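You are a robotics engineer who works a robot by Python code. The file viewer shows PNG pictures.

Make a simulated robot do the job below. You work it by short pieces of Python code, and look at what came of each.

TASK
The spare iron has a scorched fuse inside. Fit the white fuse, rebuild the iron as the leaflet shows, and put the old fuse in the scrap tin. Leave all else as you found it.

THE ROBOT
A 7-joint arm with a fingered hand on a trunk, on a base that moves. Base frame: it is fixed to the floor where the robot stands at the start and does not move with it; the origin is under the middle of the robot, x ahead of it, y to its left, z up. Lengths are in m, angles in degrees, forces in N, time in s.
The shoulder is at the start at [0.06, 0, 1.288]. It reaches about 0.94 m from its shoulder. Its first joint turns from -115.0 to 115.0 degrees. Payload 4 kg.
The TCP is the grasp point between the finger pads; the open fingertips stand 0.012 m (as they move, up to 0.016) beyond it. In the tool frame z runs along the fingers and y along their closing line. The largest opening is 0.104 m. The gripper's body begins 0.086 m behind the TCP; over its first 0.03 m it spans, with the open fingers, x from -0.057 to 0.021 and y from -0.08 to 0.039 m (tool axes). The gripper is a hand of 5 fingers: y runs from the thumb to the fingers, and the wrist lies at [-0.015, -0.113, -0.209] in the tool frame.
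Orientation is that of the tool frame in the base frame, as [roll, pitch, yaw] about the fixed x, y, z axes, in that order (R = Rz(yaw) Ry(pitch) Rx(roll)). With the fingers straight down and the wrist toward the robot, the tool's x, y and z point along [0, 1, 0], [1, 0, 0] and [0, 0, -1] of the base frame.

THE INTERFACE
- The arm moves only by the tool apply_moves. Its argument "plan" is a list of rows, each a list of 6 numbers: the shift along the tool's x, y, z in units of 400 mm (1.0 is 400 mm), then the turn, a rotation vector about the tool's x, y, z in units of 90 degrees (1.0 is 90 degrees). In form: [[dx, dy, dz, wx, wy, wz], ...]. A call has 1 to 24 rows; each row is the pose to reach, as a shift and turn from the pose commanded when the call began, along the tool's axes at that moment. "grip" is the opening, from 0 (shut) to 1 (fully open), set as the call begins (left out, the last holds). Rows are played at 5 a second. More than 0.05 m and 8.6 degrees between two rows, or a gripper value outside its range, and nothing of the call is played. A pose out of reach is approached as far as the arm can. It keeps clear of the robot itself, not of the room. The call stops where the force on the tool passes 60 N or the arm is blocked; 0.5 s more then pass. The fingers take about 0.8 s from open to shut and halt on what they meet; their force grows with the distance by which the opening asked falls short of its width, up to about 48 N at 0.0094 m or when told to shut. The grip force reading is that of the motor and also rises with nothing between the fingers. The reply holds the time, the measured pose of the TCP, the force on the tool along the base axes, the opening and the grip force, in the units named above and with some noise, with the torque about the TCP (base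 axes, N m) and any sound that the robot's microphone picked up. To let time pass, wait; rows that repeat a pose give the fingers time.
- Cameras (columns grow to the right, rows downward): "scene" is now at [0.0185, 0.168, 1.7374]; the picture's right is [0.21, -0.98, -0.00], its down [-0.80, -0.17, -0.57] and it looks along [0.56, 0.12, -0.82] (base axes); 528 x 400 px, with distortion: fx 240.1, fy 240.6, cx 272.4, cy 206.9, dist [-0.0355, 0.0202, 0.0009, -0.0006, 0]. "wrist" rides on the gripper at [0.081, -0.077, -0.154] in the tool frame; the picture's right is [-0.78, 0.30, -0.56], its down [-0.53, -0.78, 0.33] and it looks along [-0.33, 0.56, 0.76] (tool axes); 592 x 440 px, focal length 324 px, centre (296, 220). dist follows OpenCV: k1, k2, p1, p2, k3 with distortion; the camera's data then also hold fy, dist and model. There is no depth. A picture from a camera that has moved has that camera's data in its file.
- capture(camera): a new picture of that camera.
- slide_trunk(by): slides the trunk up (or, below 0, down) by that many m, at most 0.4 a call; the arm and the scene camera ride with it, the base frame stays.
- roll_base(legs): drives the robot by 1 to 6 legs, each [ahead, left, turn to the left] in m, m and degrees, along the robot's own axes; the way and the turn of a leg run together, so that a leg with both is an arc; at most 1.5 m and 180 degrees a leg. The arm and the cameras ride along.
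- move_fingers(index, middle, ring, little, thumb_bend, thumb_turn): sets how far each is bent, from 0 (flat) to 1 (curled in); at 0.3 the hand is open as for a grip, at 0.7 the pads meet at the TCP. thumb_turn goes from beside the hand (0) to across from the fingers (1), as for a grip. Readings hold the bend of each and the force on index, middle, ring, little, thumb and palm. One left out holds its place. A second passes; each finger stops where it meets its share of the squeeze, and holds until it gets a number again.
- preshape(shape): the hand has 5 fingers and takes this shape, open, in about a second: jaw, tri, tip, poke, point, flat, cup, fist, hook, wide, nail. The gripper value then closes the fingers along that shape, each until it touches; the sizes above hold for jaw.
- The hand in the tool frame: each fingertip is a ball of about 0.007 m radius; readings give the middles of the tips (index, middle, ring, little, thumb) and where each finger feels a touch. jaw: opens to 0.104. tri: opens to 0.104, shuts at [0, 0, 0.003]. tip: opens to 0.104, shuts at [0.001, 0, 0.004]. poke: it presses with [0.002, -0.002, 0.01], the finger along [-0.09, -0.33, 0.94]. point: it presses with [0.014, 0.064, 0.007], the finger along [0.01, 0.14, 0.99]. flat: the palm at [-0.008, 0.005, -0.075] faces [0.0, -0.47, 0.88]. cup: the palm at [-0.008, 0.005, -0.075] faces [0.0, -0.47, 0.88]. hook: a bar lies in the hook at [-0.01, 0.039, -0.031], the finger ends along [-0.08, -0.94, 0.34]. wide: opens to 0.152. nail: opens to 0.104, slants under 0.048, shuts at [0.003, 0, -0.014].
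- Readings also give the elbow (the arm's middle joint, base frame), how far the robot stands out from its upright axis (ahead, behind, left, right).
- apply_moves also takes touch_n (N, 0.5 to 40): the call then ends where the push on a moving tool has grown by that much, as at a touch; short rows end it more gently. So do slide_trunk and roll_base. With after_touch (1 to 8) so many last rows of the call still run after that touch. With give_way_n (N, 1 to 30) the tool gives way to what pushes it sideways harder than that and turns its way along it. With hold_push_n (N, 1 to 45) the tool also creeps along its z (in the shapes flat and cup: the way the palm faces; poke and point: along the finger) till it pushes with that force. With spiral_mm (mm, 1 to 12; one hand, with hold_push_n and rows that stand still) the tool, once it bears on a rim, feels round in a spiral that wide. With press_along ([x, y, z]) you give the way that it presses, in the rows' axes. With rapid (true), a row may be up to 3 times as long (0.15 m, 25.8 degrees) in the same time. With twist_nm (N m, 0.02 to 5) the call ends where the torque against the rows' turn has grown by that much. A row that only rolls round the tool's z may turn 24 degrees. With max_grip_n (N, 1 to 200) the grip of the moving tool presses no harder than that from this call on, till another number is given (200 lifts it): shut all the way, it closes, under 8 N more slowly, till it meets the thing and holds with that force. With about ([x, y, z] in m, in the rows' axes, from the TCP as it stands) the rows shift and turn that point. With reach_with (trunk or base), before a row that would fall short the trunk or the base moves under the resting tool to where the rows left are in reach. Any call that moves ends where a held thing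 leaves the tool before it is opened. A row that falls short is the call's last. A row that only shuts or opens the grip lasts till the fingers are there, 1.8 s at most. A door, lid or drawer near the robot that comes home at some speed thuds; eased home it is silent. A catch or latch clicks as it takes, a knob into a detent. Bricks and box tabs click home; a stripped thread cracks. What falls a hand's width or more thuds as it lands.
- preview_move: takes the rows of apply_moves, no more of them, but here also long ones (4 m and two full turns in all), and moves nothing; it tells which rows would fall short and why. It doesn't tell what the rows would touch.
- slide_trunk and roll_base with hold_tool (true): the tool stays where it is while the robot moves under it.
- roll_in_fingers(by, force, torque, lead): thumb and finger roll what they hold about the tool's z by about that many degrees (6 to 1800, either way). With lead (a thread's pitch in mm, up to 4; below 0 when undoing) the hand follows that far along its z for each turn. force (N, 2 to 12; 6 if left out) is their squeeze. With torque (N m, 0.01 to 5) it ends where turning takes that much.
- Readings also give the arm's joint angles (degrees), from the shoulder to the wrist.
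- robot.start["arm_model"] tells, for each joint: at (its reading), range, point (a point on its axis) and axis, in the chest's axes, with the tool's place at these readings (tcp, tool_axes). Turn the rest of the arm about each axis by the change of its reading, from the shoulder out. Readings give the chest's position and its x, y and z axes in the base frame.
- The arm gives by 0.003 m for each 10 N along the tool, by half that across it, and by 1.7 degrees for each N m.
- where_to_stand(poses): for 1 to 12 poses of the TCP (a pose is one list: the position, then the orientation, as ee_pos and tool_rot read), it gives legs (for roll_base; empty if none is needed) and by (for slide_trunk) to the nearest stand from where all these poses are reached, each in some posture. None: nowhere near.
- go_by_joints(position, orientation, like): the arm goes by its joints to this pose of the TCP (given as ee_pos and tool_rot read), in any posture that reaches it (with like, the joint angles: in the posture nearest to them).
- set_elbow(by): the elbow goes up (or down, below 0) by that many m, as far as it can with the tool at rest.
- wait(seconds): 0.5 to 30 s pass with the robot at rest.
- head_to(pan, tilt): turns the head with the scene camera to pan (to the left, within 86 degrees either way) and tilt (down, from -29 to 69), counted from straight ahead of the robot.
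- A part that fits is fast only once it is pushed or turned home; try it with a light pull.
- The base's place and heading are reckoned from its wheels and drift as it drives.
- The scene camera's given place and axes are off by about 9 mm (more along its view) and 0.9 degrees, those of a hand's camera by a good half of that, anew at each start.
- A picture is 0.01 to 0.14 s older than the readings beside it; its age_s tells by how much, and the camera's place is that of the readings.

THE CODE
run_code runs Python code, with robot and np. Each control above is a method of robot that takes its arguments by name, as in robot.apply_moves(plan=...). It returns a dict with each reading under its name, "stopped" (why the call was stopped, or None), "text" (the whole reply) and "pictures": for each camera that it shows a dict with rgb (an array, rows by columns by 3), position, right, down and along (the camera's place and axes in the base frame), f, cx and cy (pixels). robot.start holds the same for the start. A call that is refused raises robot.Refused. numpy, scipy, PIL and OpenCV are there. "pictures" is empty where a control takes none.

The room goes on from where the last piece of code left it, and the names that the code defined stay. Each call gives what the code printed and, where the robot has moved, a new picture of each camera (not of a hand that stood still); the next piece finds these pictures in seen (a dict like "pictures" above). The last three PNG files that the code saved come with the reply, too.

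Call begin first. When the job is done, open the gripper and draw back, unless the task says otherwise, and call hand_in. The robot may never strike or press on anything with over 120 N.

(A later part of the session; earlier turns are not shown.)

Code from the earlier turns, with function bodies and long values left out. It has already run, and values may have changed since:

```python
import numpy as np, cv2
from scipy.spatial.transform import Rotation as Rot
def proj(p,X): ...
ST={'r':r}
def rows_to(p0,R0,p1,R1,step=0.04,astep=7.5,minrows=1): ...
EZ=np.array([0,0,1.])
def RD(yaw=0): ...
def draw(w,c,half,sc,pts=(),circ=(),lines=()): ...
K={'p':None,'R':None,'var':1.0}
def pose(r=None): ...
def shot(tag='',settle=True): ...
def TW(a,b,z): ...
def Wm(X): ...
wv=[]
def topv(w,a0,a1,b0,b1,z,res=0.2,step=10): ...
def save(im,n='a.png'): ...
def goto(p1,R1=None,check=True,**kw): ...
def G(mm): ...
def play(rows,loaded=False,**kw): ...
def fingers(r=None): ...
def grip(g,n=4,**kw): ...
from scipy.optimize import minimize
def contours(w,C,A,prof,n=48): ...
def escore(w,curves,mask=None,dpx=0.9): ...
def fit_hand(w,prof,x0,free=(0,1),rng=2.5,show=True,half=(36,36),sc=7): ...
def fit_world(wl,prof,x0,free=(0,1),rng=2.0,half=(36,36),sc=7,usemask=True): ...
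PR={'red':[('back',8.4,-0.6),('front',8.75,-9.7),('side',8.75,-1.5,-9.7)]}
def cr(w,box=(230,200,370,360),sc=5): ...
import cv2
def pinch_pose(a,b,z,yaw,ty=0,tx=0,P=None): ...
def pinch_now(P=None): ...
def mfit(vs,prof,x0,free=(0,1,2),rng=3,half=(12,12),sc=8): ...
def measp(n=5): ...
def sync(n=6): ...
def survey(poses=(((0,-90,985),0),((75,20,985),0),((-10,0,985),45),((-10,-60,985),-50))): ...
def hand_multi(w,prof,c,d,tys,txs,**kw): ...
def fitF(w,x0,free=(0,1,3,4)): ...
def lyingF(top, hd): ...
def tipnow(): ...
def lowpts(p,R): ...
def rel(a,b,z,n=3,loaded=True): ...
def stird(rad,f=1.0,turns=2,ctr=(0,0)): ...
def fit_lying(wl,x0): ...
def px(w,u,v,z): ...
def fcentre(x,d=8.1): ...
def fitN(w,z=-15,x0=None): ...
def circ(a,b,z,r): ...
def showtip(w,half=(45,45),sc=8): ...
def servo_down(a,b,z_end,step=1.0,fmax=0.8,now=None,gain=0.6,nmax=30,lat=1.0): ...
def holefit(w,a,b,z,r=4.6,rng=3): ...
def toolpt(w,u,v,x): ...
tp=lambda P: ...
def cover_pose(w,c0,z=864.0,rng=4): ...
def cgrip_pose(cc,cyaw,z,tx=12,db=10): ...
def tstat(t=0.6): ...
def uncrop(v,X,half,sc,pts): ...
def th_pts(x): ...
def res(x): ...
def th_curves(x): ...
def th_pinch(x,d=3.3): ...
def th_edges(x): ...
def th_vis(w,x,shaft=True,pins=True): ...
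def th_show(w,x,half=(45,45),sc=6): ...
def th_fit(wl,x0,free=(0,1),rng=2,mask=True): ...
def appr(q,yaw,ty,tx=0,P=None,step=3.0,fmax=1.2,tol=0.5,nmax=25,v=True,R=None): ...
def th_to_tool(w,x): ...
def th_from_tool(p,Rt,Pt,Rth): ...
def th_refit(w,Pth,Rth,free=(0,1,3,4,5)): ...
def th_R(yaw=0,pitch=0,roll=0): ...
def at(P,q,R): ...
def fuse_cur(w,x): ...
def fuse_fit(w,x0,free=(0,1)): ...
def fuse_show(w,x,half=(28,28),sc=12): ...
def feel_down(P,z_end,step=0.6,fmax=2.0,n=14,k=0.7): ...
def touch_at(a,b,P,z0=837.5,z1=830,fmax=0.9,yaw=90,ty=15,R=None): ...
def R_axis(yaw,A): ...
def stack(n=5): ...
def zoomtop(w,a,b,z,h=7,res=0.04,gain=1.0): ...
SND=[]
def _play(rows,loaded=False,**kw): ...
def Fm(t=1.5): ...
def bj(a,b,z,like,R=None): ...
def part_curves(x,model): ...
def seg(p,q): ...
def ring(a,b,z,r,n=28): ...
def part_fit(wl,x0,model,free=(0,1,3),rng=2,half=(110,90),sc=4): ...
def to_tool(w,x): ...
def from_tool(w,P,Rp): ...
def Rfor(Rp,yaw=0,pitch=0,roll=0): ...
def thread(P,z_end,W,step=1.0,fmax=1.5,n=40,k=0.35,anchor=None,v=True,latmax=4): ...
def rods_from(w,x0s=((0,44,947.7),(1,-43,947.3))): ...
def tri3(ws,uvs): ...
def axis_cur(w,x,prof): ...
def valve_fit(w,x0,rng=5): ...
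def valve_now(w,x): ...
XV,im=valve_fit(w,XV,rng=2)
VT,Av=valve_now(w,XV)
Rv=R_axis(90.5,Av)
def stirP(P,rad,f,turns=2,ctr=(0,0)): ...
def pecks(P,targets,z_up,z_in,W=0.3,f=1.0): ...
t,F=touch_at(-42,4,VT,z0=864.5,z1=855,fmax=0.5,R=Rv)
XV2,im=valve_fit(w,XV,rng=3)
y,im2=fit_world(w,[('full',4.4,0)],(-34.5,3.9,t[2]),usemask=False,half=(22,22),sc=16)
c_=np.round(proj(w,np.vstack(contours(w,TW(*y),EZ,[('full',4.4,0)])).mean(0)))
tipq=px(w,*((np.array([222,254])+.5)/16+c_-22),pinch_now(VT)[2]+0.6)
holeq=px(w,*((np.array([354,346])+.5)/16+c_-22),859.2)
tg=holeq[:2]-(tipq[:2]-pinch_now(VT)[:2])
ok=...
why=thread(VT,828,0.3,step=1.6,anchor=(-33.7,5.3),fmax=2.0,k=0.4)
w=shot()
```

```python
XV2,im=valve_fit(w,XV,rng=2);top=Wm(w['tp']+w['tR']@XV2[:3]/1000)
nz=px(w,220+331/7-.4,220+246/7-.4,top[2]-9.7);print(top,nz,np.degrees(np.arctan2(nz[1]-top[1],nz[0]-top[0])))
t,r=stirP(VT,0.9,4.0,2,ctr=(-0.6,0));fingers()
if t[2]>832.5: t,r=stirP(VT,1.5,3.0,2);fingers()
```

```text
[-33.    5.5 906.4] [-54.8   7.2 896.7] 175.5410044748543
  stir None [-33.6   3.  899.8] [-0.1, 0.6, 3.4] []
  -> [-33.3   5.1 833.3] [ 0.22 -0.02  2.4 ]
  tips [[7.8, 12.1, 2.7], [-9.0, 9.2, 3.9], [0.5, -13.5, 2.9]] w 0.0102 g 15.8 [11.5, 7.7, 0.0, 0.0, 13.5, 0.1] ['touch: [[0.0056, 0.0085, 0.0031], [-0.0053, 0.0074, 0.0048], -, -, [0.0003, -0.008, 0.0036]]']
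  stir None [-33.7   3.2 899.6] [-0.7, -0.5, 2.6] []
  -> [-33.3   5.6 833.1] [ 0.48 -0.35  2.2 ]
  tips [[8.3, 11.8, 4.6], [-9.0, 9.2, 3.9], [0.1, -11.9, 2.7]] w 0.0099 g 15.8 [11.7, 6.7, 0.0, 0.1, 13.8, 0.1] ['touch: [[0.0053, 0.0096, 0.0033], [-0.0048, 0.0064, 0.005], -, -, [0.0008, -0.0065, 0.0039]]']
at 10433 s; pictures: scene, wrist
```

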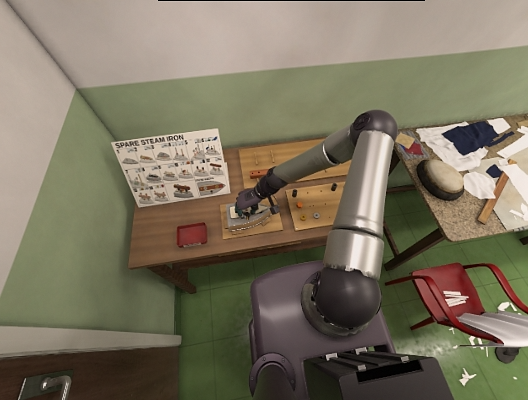

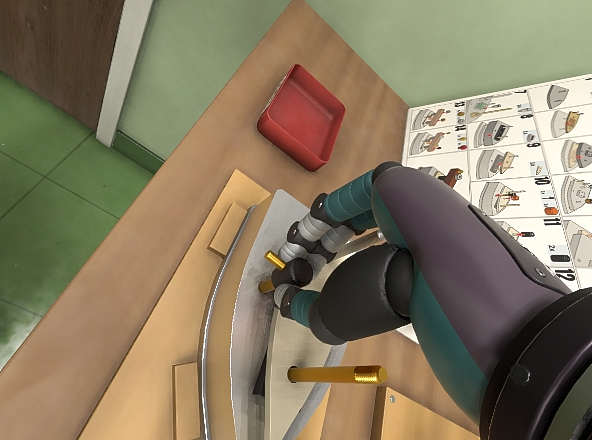

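```python
p0,R0=pose();Rn=Rot.from_rotvec(EZ*3,degrees=True).as_matrix()@R0;c0=p0+R0@VT/1000
d,w_,_=rows_to(p0,R0,c0-Rn@VT/1000,Rn);play([(d,w_)]*3,loaded=True);sync(3)
def press2(P,fmax,step=0.8,n=20,k=0.15,latmax=5):
    for i in range(n):
        F=Fm(0.5);lat=np.clip(F[:2]*k,-0.4,0.4)*(np.hypot(*F[:2])>1.0);n0=len(SND)
        rel(lat[0],lat[1],-step);F=Fm(0.5);sync(2);print('  ',pinch_now(P),F.round(1),ST['r']['finger forces'])
        if len(SND)>n0: return 'sound'
        if F[2]>fmax or np.hypot(*F[:2])>latmax: return 'force'
print(press2(VT,12));fingers()
w=shot();XV2,im=valve_fit(w,XV,rng=2);print(XV2.round(2));save(cr(w,(220,220,340,330),7),'a.png')
```

```text
[-33.9   6.  832.9] [0.4 0.  4. ] [11.8, 6.8, 0.0, 0.1, 13.9, 0.0]
   [-33.5   6.1 832.5] [0.3 0.2 6.5] [11.8, 7.2, 0.1, 0.0, 14.4, 0.0]
   [-33.5   6.1 832.5] [0.4 0.2 5.8] [11.5, 8.3, 0.1, 0.1, 14.2, 0.0]
   [-34.1   5.4 832.1] [0.2 0.5 7.9] [12.4, 8.1, 0.0, 0.1, 15.1, 0.0]
   [-34.    5.4 832.1] [0.3 0.7 7.8] [12.3, 8.0, 0.0, 0.1, 14.9, 0.0]
   [-34.1   5.5 831.8] [0.7 0.4 9. ] [12.3, 8.2, 0.0, 0.0, 15.0, 0.1]
   [-32.5   6.1 830.8] [ 0.1  0.5 10.6] [12.4, 7.8, 0.1, 0.1, 15.0, 0.0]
   [-32.4   6.3 830.5] [-0.3  0.2 11.2] [12.5, 7.7, 0.1, 0.0, 15.3, 0.0]
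   [-32.3   6.4 830.4] [ 0.1 -0.  11.5] [12.5, 7.7, 0.0, 0.0, 15.4, 0.0]
   [-33.    6.3 828. ] [ 0.1 -0.2  9.9] [12.6, 7.8, 0.1, 0.0, 15.3, 0.0]
  >> 10463.8 heard: snap
   [-33.4   5.7 826.6] [0.6 0.1 9.9] [12.6, 7.7, 0.0, 0.1, 15.1, 0.1]
sound
  tips [[8.4, 11.5, 2.7], [-9.0, 9.2, 3.9], [-0.1, -11.9, 1.8]] w 0.0107 g 15.9 [12.6, 7.7, 0.0, 0.1, 15.1, 0.1] ['touch: [[0.0064, 0.0088, 0.0038], [-0.0053, 0.0068, 0.0048], -, -, [-0.0002, -0.0069, 0.003]]']
[-0.45  3.51 -5.4  -1.23  2.13]
at 10466 s; pictures: scene, wrist, a.png
```

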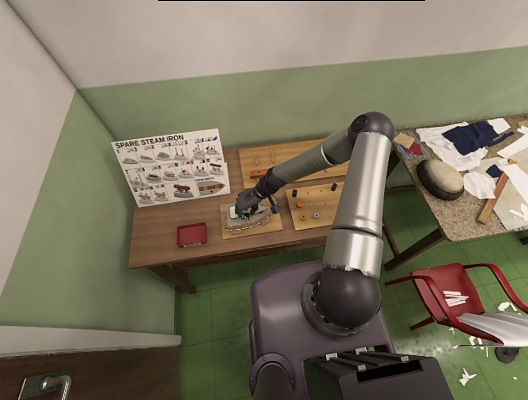

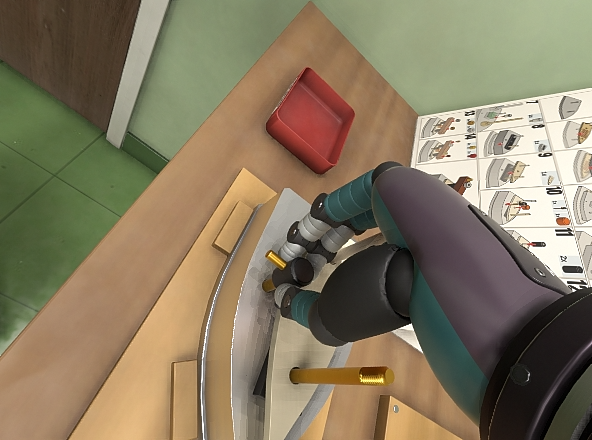

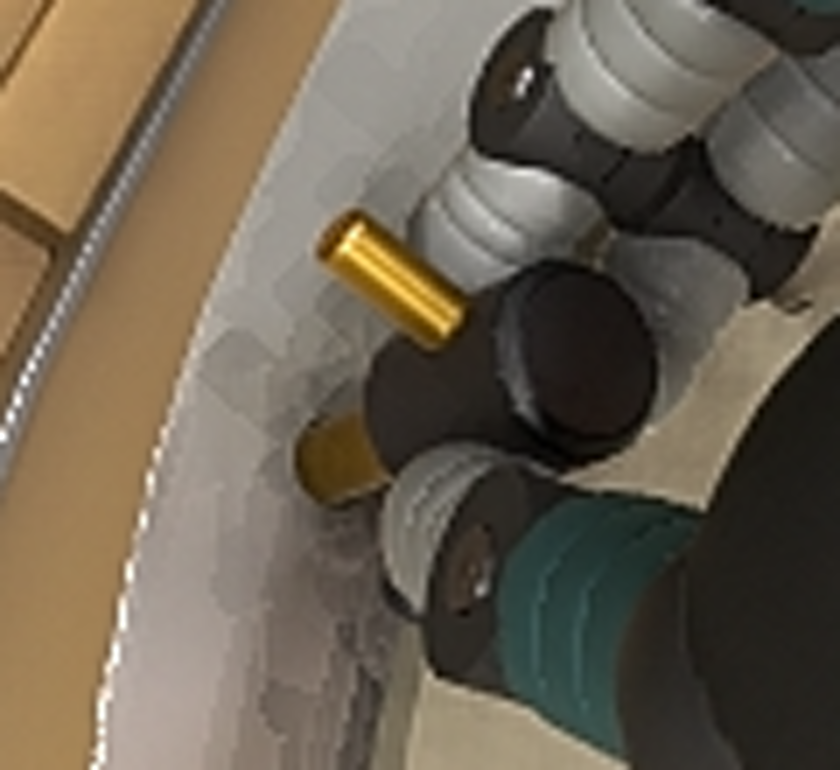

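```python
def unload(f=1.8,step=1.0,n=10):
    for i in range(n):
        F=Fm(0.5)
        if F[2]<f: break
        rel(0,0,min(2.0,max(step*0.6,(F[2]-1)*0.3)))
    print('  unloaded',F);sync(3)
unload();grip(G(32),n=5);fingers();print(Fm(0.5))
rel(0,0,6,loaded=False);print(Fm(0.5));goto(K['p']+EZ*0.09,None,v=False,step=0.01,touch_n=3);print(ST['r']['stopped'])
IV=survey((((-10,0,990),45),((0,-90,985),0),((0,-40,985),30)))
y,im=mfit(IV,PR['valve2'],(-33.8,5,900));print('valve',y)
y2,im=mfit(IV,[('full',1.9,0),('side',2.8,-3,-9)],(-1,4.5,887.7),half=(16,16));print('shaft',y2);save(im,'a.png')
print(PR['dial'],PR['dialH'])
grip(G(42),n=3)
goto(TW(20,-200,985),RD(30),v=False)
DV=survey((((45,-265,880),0),((50,-235,875),50)))
y,im=fit_world(DV,PR['dial'],(15.8,-233.5,829.3),free=(0,1,2),rng=3,half=(45,45),sc=6);print('dial',y);save(im,'b.png')
save(np.hstack([cr(wv[1],(110,180,170,240),8),cv2.resize(topv(wv[0],-30,30,-30,30,893,res=0.125,step=10),(480,480))]),'c.png')
```

```text
unloaded [ 0.33 -0.6  -0.79]
  tips [[8.3, 23.6, 4.5], [-9.0, 22.8, 3.7], [-1.6, -23.5, 3.1]] w 0.0336 g 0.0 [0.0, 0.0, 0.0, 0.0, 0.0, 0.1] []
[ 0.04 -0.   -0.38]
[ 0.12 -0.11  0.22]
None
valve [-34.55   4.93 902.22]
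shaft [  0.91   4.73 878.55]
[('full', 11.0, 0), ('front', 12.9, -1.8), ('front', 12.6, -16)] [('full', 11.0, 0), ('full', 12.9, -1.8), ('front', 12.6, -16), ('side', 12.6, -5, -15)]
dial [  17.02 -233.03  825.5 ]
at 10503 s; pictures: scene, wrist, a.png, b.png, c.png
```

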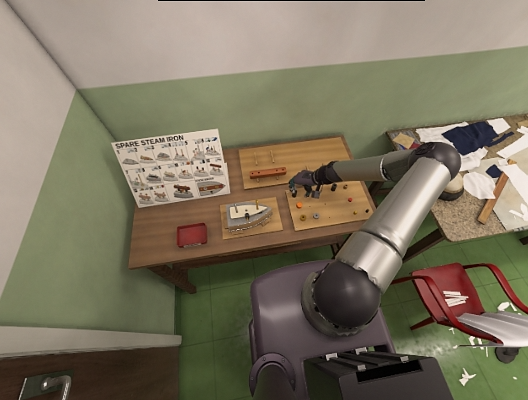

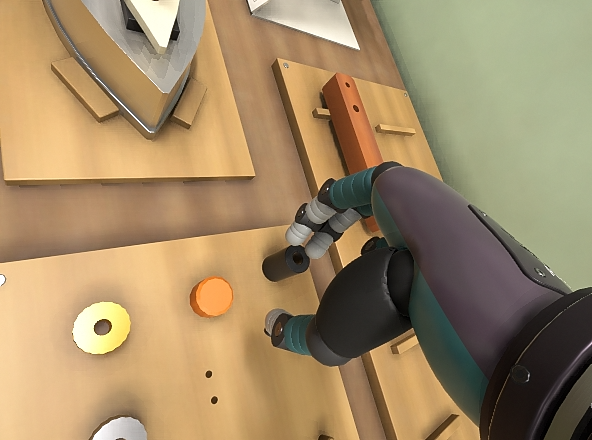

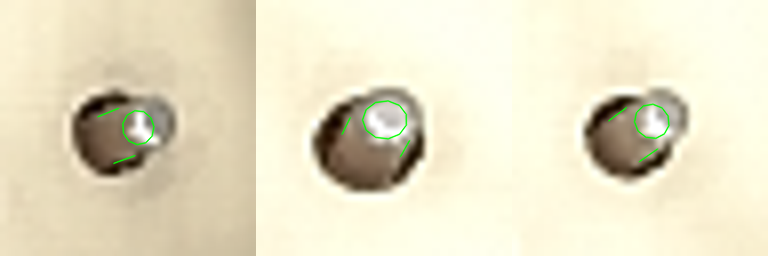

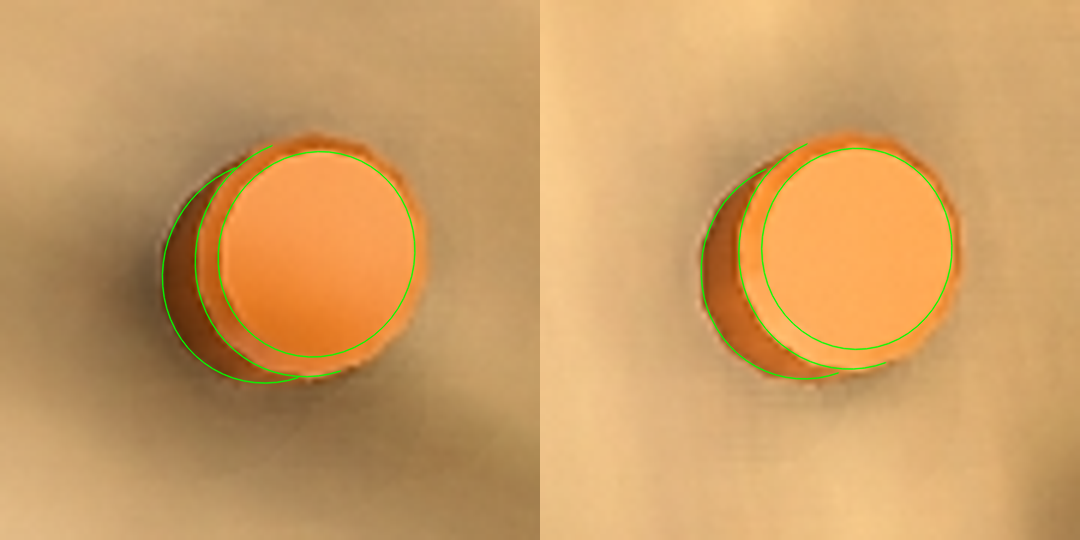

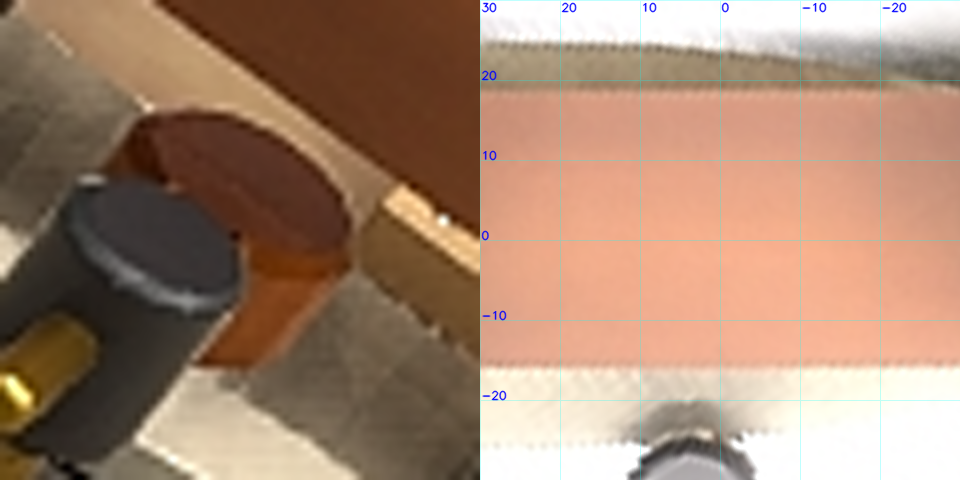

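```python
PD=np.array([0,0.9,3.6])
goto(*pinch_pose(15.8,-233.5,848,42,P=PD),v=False,step=0.015);sync(4);w=shot()
y,im=fit_world(w,PR['dialH'],(15.8,-233.5,829.3),rng=3,half=(45,45),sc=6);print(y)
why=appr((y[0],y[1],823.6),42,0,P=PD,step=5,tol=0.5);assert why=='there'
grip(G(10),n=8,max_grip_n=14);fingers();print(Fm(0.6))
rel(0,0,3);rel(0,0,15,loaded=False);sync(4);fingers();w=shot()
PRD=[('full',11.0,0),('back',12.7,-1.8),('front',12.7,-1.8)]
def disc_fit(w,x0,prof,rng=2.5,half=(36,36),sc=8,free=(0,1)):
    x=np.array(x0,float);S=lambda x:escore(w,axis_cur(w,x,prof)[0]);free=list(free)
    best=max((S(x+[dx,dy,0,0,0]),dx,dy) for dx in np.arange(-rng,rng+.1,.4) for dy in np.arange(-rng,rng+.1,.4));x[:2]+=best[1:]
    def f(v): y=x.copy();y[free]=v;return -S(y)
    o=minimize(f,x[free],method='Nelder-Mead',options=dict(initial_simplex=np.vstack([x[free],x[free]+np.diag(np.array([.3,.3,.3,2,2])[free])]),xatol=0.02,fatol=0.01));x[free]=o.x
    c_,C,A=axis_cur(w,x,prof+[('front',12.6,-16)] if prof is PRD else prof)
    return x,draw(w,proj(w,C),half,sc,lines=[(proj(w,Q),(0,255,255)) for Q in c_])
XD,im2=disc_fit(w,(0,1,-2.1,0,0),PRD);print(XD.round(2));save(np.hstack([cv2.resize(im,(576,576)),im2]),'a.png')
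```

```text
[  15.39 -233.07  829.3 ]
  appr there [  15.9 -233.9  834.2][ 0.2  0.1 -0.2] [  16.1 -233.1  828.7][ 0.2 -0.3  0.1] [  14.3 -232.6  823.9][-0.1  0.2 -0.3] [  14.7 -233.3  823. ][ 0.4  0.  -0.5] [  16.5 -232.8  823.3][ 0.  -0.1 -0.4] [  15.8 -232.8  824.1][-0.  -0.2  0.5]
  tips [[8.4, 16.7, 3.4], [-8.6, 17.3, 3.9], [0.2, -16.8, 2.2]] w 0.0203 g 10.0 [3.4, 4.5, 0.0, 0.1, 7.6, 0.0] ['touch: [[0.005, 0.0131, 0.0038], [-0.0057, 0.0136, 0.004], -, -, [0.0, -0.0107, 0.0025]]']
[-0.13  0.09 -0.26]
  tips [[8.4, 16.7, 3.4], [-8.6, 17.3, 3.9], [0.2, -16.8, 2.2]] w 0.0203 g 9.6 [3.4, 4.6, 0.0, 0.0, 7.6, 0.0] ['touch: [[0.0046, 0.0134, 0.0035], [-0.006, 0.0123, 0.0036], -, -, [0.0, -0.0111, 0.0033]]']
[ 0.42  0.53 -2.1   0.    0.  ]
at 10534 s; pictures: scene, wrist, a.png
```

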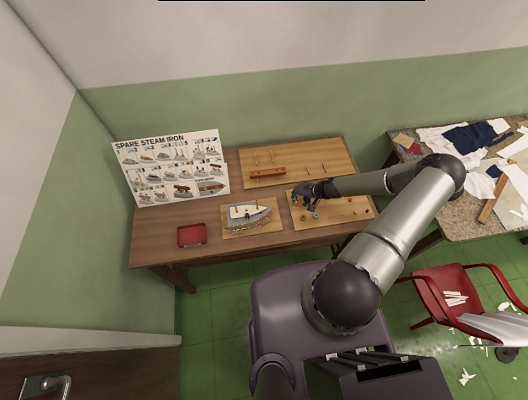

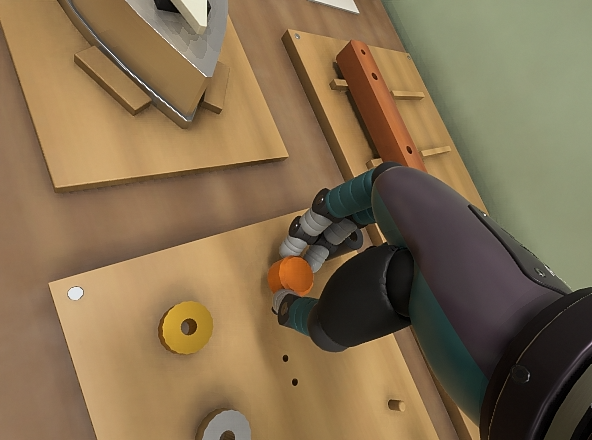

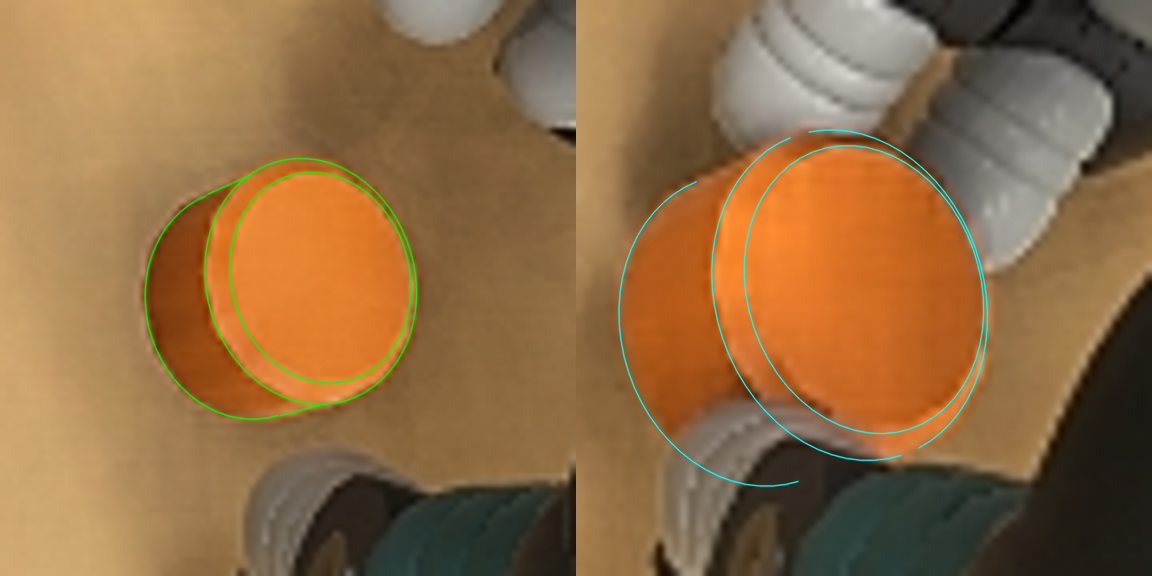

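```python
grip(G(0),n=4,max_grip_n=16);fingers()
goto(TW(15,-230,1000),None,v=False,step=0.025)
goto(TW(12,4,1000),None,v=False,step=0.025)
goto(TW(10,4.5,945),None,v=False,step=0.012,touch_n=3);print(ST['r']['stopped']);sync(5)
w=stack(3);XD,im2=disc_fit(w,(0.4,0.6,-1.8,0,0),PRD);print(XD.round(2));DT=XD[:3]+[0,0,16.5]
c0=proj(w,TW(-0.8,4.7,883))
y,im=fit_world(w,[('full',4.6,0)],(-0.8,4.7,876),usemask=False,half=(20,20),sc=14);print('plate hole',y)
im=draw(w,c0,(20,20),14,lines=[(proj(w,circ(-0.8,4.7,887.2,2.8)),(0,255,0)),(proj(w,circ(-0.8,4.7,876,2.8)),(0,255,0))])
save(np.hstack([im,cv2.resize(im2,(560,560))]),'a.png')
```

```text
tips [[8.0, 15.5, 3.3], [-9.5, 16.7, 2.3], [0.2, -16.8, 2.2]] w 0.0209 g 11.2 [4.3, 5.4, 0.0, 0.0, 9.0, 0.0] ['touch: [[0.005, 0.0123, 0.0029], [-0.0064, 0.0131, 0.0028], -, -, [-0.0011, -0.0113, 0.0022]]']
None
[ 0.47 -0.52 -1.8   0.    0.  ]
plate hole [ -1.91   3.85 876.  ]
at 10547 s; pictures: scene, wrist, a.png
```

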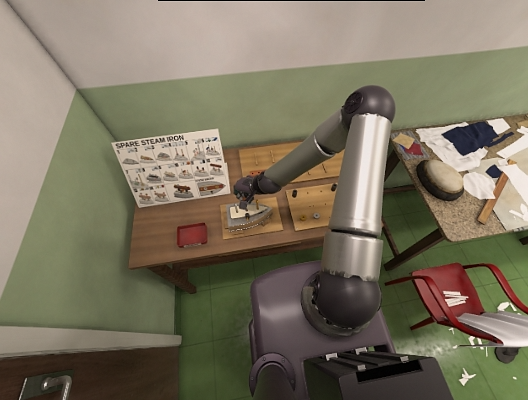

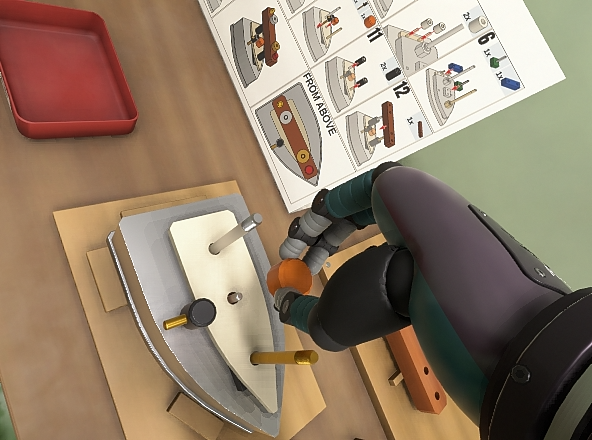

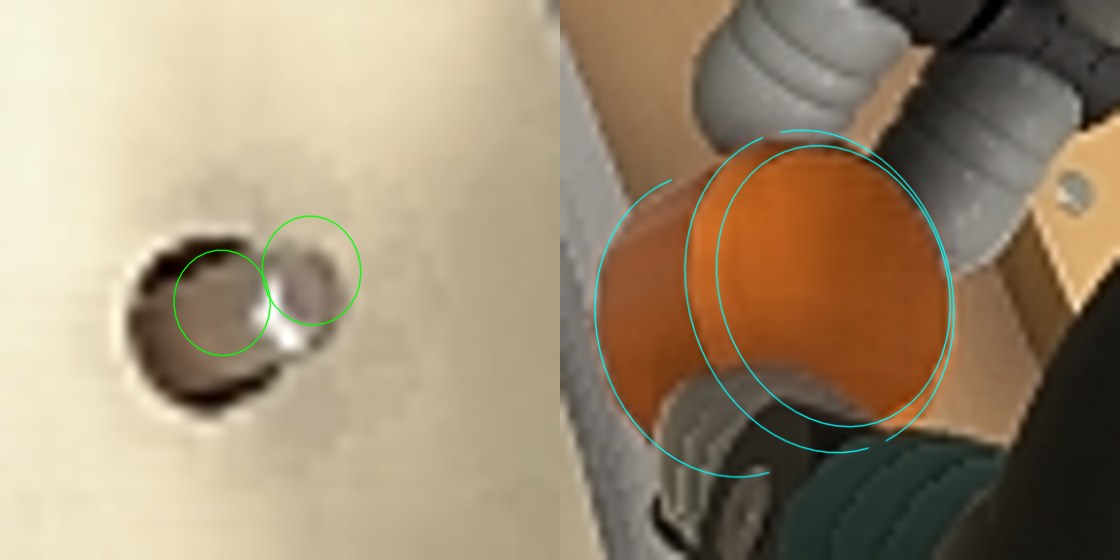

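```python
sh=px(w,*((np.array([294,298])+.5)/14+np.round(c0)-20),886.8);print('shaft',sh)
PRD2=[('full',11.0,0),('back',12.7,-1.8),('front',12.7,-1.8),('front',12.6,-16)]
XD,im2=disc_fit(w,(0.4,-0.5,-1.8,0,0),PRD2,free=(0,1,3,4));print(XD.round(2));fingers()
tg=(sh[:2]*2+y[:2])/3;DT=np.array([0.4,-0.3,14.7]);print(tg)
goto(*pinch_pose(tg[0],tg[1],905,42,P=DT),v=False,step=0.008,touch_n=2);print(ST['r']['stopped']);sync(3)
why=appr((tg[0],tg[1],891),42,0,P=DT,step=4,tol=0.45)
w=stack(2);XD,im3=disc_fit(w,(0.4,-0.5,-1.8,0,0),PRD2,free=(0,1,3,4));print(XD.round(2))
save(np.hstack([im2,im3]),'a.png');fingers()
```

```text
shaft [ -2.1   3.7 886.8]
[ 0.21 -0.2  -1.8   1.56  3.67]
  tips [[8.7, 15.1, 3.4], [-9.2, 15.9, 3.4], [-0.5, -13.3, 1.5]] w 0.0199 g 11.0 [4.6, 4.6, 0.0, 0.1, 7.7, 0.1] ['touch: [[0.0051, 0.0105, 0.0031], [-0.0059, 0.0118, 0.0026], -, -, [0.0005, -0.0119, 0.001]]']
[-2.0367  3.75  ]
None
  appr there [ -2.5   5.4 901. ][-0.2 -0.4 -0.1] [ -2.3   4.1 897.5][ 0.2 -0.  -0.1] [ -0.8   3.2 892.3][0.  0.3 0.1] [ -2.4   4.2 891.9][ 0.2 -0.2  0. ] [ -1.7   3.7 890.9][-0.2  0.3 -0.2]
[ 0.29 -0.63 -1.8   1.45  3.97]
  tips [[8.5, 15.7, 3.0], [-8.7, 14.7, 3.0], [-1.5, -14.2, 1.6]] w 0.0174 g 11.1 [4.7, 5.7, 0.0, 0.0, 7.1, 0.1] ['touch: [[0.0044, 0.0125, 0.0031], [-0.0057, 0.0122, 0.0034], -, -, [0.0, -0.0121, 0.0032]]']
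at 10565 s; pictures: scene, wrist, a.png
```

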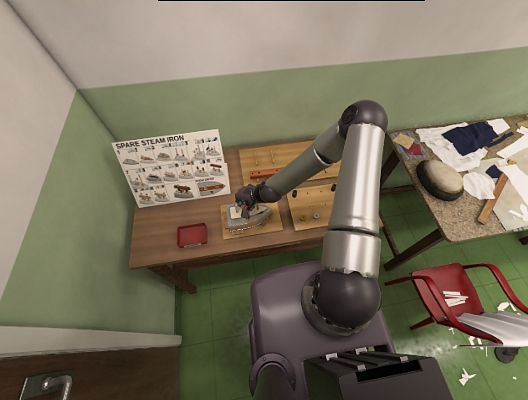

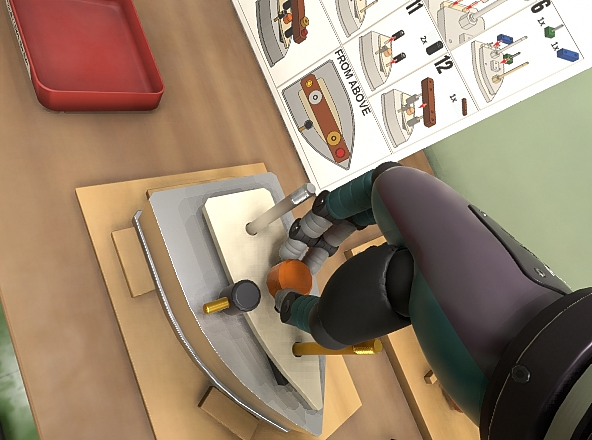

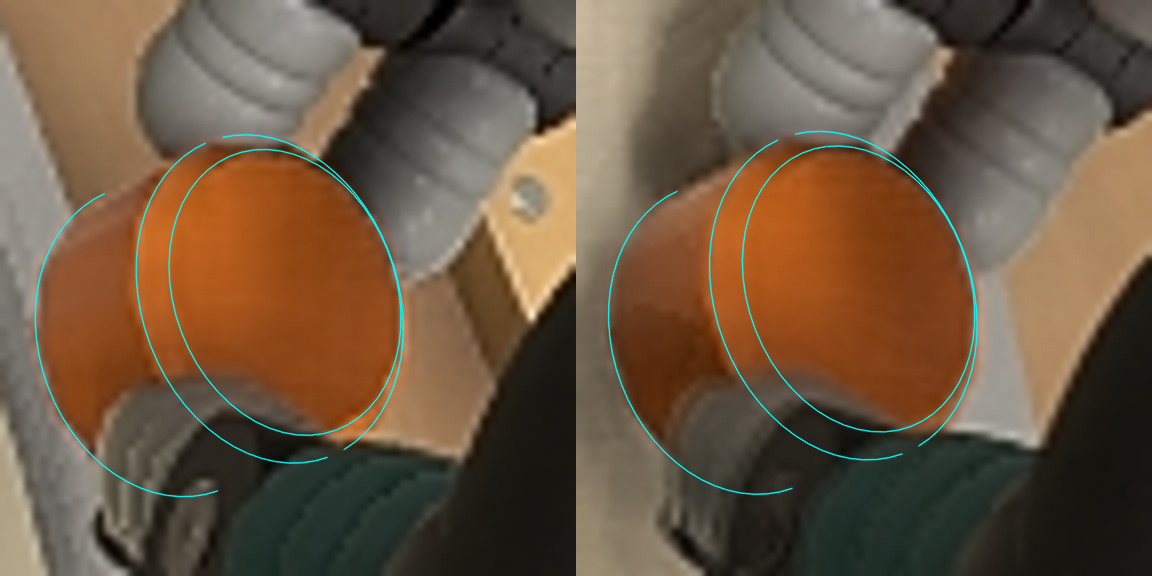

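```python
grip(G(12),n=4,max_grip_n=9);fingers();sync(3)
w=stack(2);XD,im3=disc_fit(w,(0.4,-0.5,-1.8,1,3),PRD2,free=(0,1,3,4));print(XD.round(2));save(im3,'a.png')
Ad=Rot.from_rotvec([XD[4],XD[3],0],degrees=True).apply([0,0,-1]);DT=XD[:3]-16.5*Ad;Rd=R_axis(42,Ad);print(DT)
why=appr((tg[0],tg[1],890),0,0,P=DT,R=Rd,step=3,tol=0.45)
why=thread(DT,876,0.1,step=1.0,anchor=tg,fmax=1.5,k=0.5);fingers()
```

```text
tips [[7.9, 15.0, 4.2], [-8.7, 14.7, 3.0], [-0.2, -15.0, 2.0]] w 0.0192 g 6.1 [2.6, 3.2, 0.1, 0.1, 3.4, 0.1] ['touch: [[0.0049, 0.0119, 0.0035], [-0.0048, 0.0109, 0.0022], -, -, [-0.0002, -0.0121, 0.0034]]']
[ 0.73 -1.11 -1.8  -0.82  4.5 ]
[ 0.4933 -2.4008 14.6474]
  appr there [ -3.1   3.5 890.5][0.3 0.  0. ] [ -1.9   4.4 889.8][ 0.   0.2 -0.4]
  force 
   [ -2.3   4.3 885.1][ 0.4  0.1 -0.1]
   [ -1.4   3.4 884.6][-0.1  0.3  0.5]
   [ -1.7   4.1 883. ][ 0.2 -0.2  0. ]
   [ -2.2   3.7 882.2][-0.   0.8  0.4]
   [ -2.4   4.5 881.6][ 0.1 -0.1  0.3]
   [ -2.1   4.6 879.4][0.4 0.8 0.4]
   [ -1.5   3.7 879.2][-0.3 -0.2  0.1]
   [ -1.1   3.9 878.4][ 0.   0.4 -0.2]
   [ -2.9   4.5 877.8][-0.2  0.2  0. ]
   [ -2.4   3.5 877.5][-0.2  0.5  1.9]
  tips [[8.8, 15.1, 3.8], [-9.2, 15.2, 4.1], [1.1, -14.8, 3.4]] w 0.0162 g 6.3 [3.0, 3.2, 0.1, 0.0, 5.0, 0.0] ['touch: [[0.0061, 0.0113, 0.0028], [-0.005, 0.012, 0.0044], -, -, [0.0008, -0.0119, 0.0033]]']
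at 10649 s; pictures: scene, wrist, a.png
```

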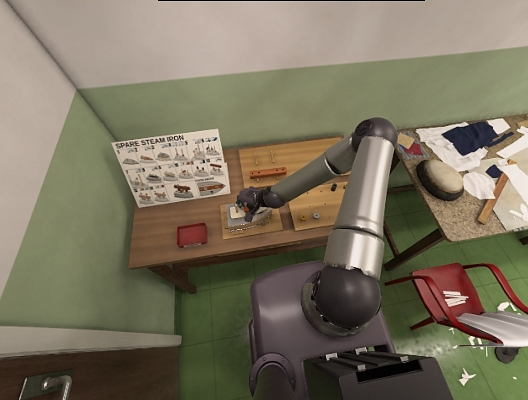

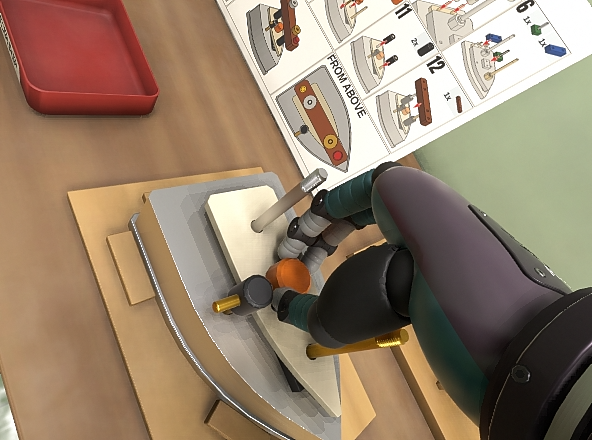

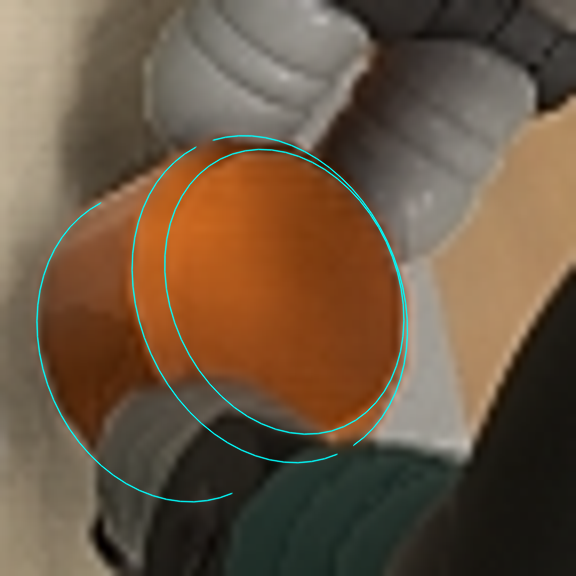

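```python
grip(G(6),n=3,max_grip_n=11)
why=press2(DT,6.5,step=0.6,n=8);print(why);fingers()
w=shot();save(cr(w,(220,220,340,330),7),'a.png')
```

```text
[ -2.1   2.9 876.4] [-0.5  0.7  1.2] [3.9, 4.5, 0.0, 0.0, 5.8, 0.0]
   [ -2.1   3.3 876.3] [ 0.2 -0.1  2. ] [3.5, 4.3, 0.1, 0.0, 6.1, 0.0]
  >> 10657.0 heard: snap
   [ -2.9   3.9 876. ] [-0.9  1.   3.6] [5.7, 5.3, 0.0, 0.1, 9.2, 0.0]
sound
  tips [[7.5, 14.4, 4.1], [-8.8, 14.2, 3.3], [0.8, -14.8, 1.9]] w 0.0178 g 10.8 [5.7, 5.3, 0.0, 0.1, 9.2, 0.0] ['touch: [[0.0055, 0.0114, 0.0027], [-0.0064, 0.0113, 0.003], -, -, [0.0005, -0.0128, 0.0016]]']
at 10659 s; pictures: scene, wrist, a.png
```

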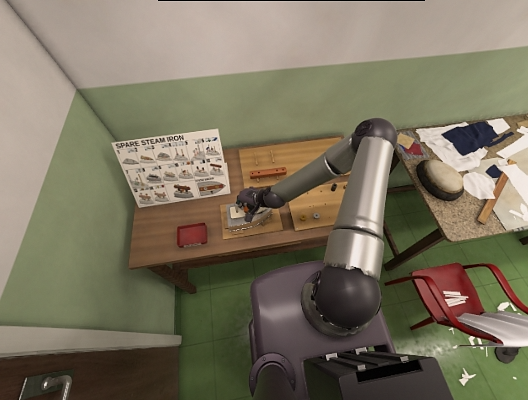

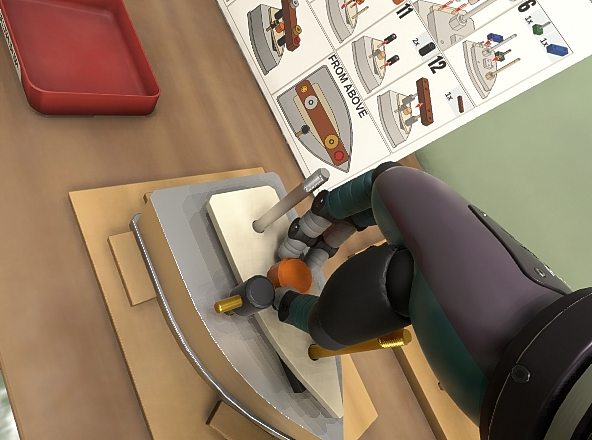

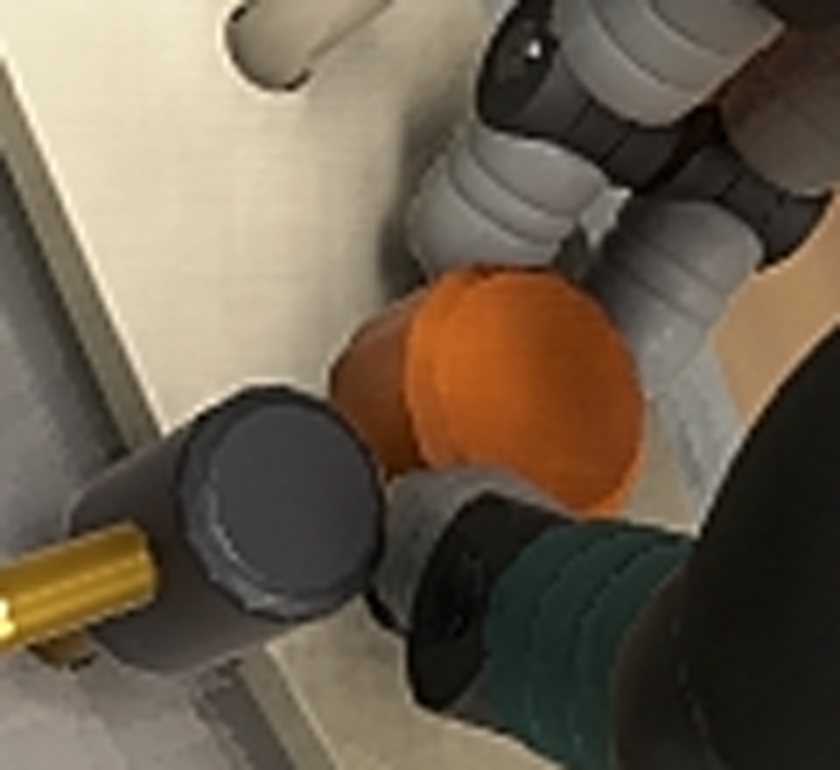

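```python
why=press2(DT,6.0,step=0.6,n=4);print(why)
F=Fm(0.6);rel(F[0]*0.25,F[1]*0.25,0);unload(f=2.5)
grip(G(28),n=5);fingers();print(Fm(0.5))
rel(0,0,5,loaded=False);print(Fm(0.5));rel(1,1,12,loaded=False);print(Fm(0.5));goto(K['p']+EZ*0.085,None,v=False,step=0.01,touch_n=3);print(ST['r']['stopped'])
IV=survey((((0,-90,990),0),((-10,0,990),45)))
y,im=mfit(IV,PR['dial'],(-1.5,4,893),half=(30,30));print('dial',y);save(im,'a.png')
print(SND)
grip(G(33),n=3)
goto(TW(60,-200,985),RD(0),v=False)
SV=survey((((95,-255,900),0),))
y,im=fit_world(SV,PR['spacer'],(75.4,-223.3,848.4),rng=3);print('p1',y);save(im,'b.png')
```

```text
[ -3.2   4.6 876. ] [-1.2  0.6  5. ] [5.0, 6.1, 0.1, 0.0, 9.3, 0.1]
   [ -3.1   4.6 875.7] [-1.5  0.5  6.9] [5.0, 5.8, 0.0, 0.1, 10.3, 0.1]
force
  unloaded [0.67 0.92 2.1 ]
  tips [[8.9, 18.9, 4.5], [-7.8, 20.8, 4.1], [-0.4, -20.1, 2.6]] w 0.0264 g 0.0 [0.1, 0.1, 0.1, 0.0, 2.6, 0.0] ['touch: [-, -, -, -, [0.0046, -0.0226, 0.0119]]']
[ 0.09 -0.05  2.15]
[0.26 0.   0.39]
[-0.17 -0.38  0.05]
None
dial [ -1.05   4.56 890.68]
[(10463.8, 'heard: snap'), (10657.0, 'heard: snap')]
p1 [  74.75 -222.21  848.4 ]
at 10695 s; pictures: scene, wrist, a.png, b.png
```

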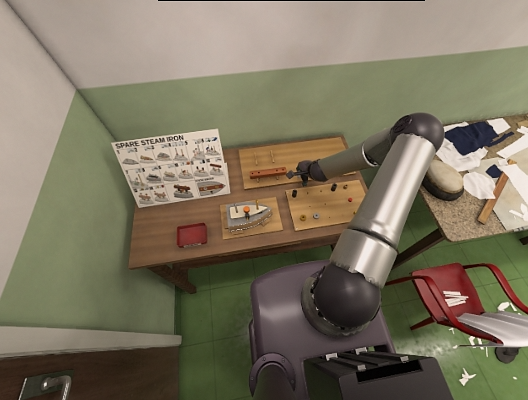

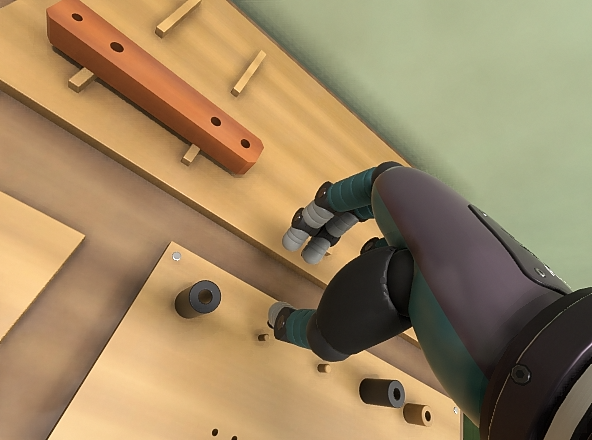

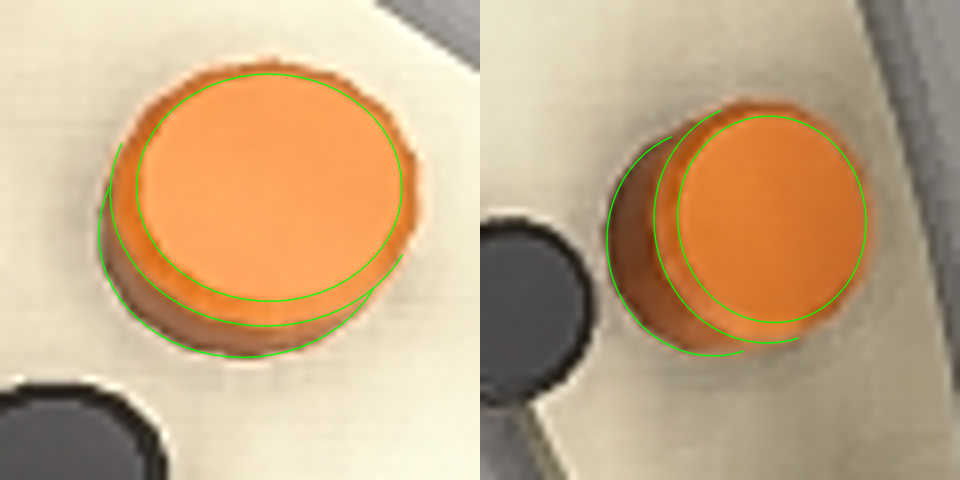

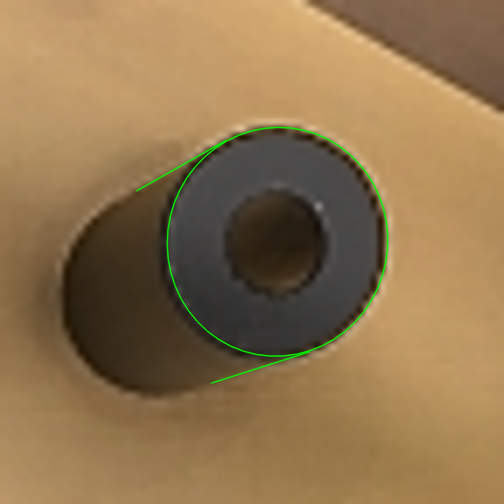

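```python
import time
t0=time.time()
def pick_spacer(a,b):
    goto(TW(a-1,b,880),RD(0),v=False);sync(3)
    goto(TW(a-1,b,858),RD(0),v=False);sync(4)
    why=appr((a-1,b,843.6),0,0,P=(0,0,0),step=5,fmax=1.5)
    F0=Fm(0.5)
    grip(G(13),n=8,max_grip_n=8);F1=Fm(0.6);print('F',F0.round(1),F1.round(1));fingers();sync(3)
    return why
pick_spacer(74.75,-222.2)
for i in range(3):
    rel(0,0,3);print(Fm(0.5).round(1),pinch_now((0,0,0)))
w=shot();x,im=fit_hand(w,PR['spacerH'],(0,1,-4.8,0,0),free=(0,1,2));print(x);save(im,'a.png')
print(time.time()-t0)
```

```text
appr there [  74.7 -222.2  843.3][ 0.1  0.5 -0.1] [  72.3 -221.4  843.2][ 0.2 -0.6  0. ] [  74.4 -222.7  844.7][ 0.4  0.4 -0.2] [  73.3 -222.4  842.6][ 0.4  0.  -0.4] [  73.3 -221.6  844. ][-0.5 -0.3 -0.1] [  74.2 -221.9  843.2][-0.   0.3  0.5]
F [-0.2  0.2  0.5] [ 0.6  0.  -0. ]
  tips [[8.6, 13.1, 4.2], [-8.2, 13.6, 3.1], [-0.2, -15.8, 1.9]] w 0.0174 g 7.8 [3.0, 3.4, 0.1, 0.0, 6.1, 0.0] ['touch: [[0.007, 0.0076, 0.0042], [-0.0075, 0.0099, 0.0028], -, -, [-0.0006, -0.0099, 0.0027]]']
[ 0.2  0.2 -0.6] [  74.3 -221.8  846.2]
[1.1 0.3 0.3] [  74.3 -221.8  849.2]
[ 1.   0.4 -0.2] [  74.3 -221.8  852.2]
[-0.63 -0.11 -4.85  0.    0.  ]
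80.96167302131653
at 10735 s; pictures: scene, wrist, a.png
```

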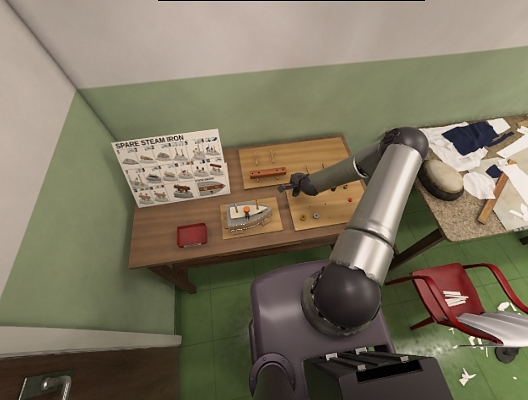

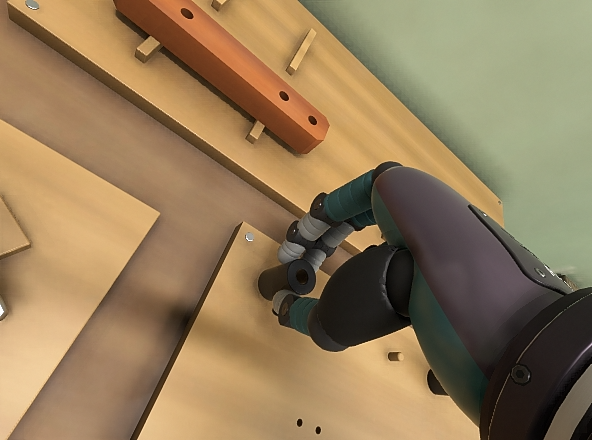

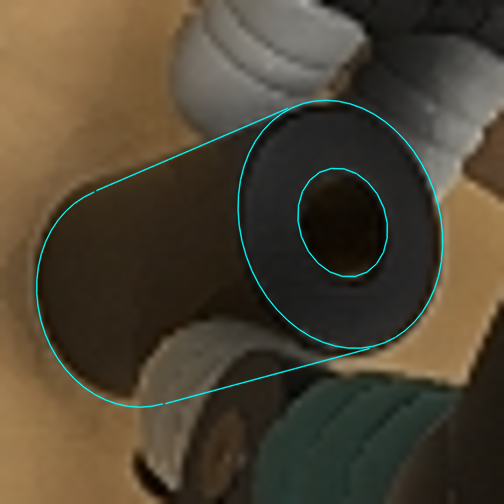

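```python
t0=time.time()
rel(0,0,6);rel(0,0,10)
goto(TW(74,-222,995),RD(0),v=False)
goto(TW(-1,20,995),RD(0),v=False);sync(3);w1=shot()
goto(TW(-1,44.6,988),RD(0),v=False);sync(3);w=shot()
xs,im=fit_hand(w,PR['spacerH'],(-0.6,0,-4.85,0,0),free=(0,1,3,4),rng=1.0);print(xs)
r1,i1=rods_from(w1,((-1.3,44.6,947.6),(-0.8,-42,947.4)));r2,i2=rods_from(w,((-1.3,44.6,947.6),(-0.8,-42,947.4)));print(r1,r2)
save(im,'a.png');save(np.hstack(i1+i2),'b.png');print(pinch_now((0,0,0)),Fm(0.5),time.time()-t0)
```

```text
[-1.49 -0.16 -4.85 -0.42  0.54]
[array([ -2.05,  45.78, 947.6 ]), None] [array([ -4.98,  49.07, 947.6 ]), None]
[ -1.1  43.7 987.8] [ 0.06  0.19 -0.29] 31.32780647277832
at 10746 s; pictures: scene, wrist, a.png, b.png
```

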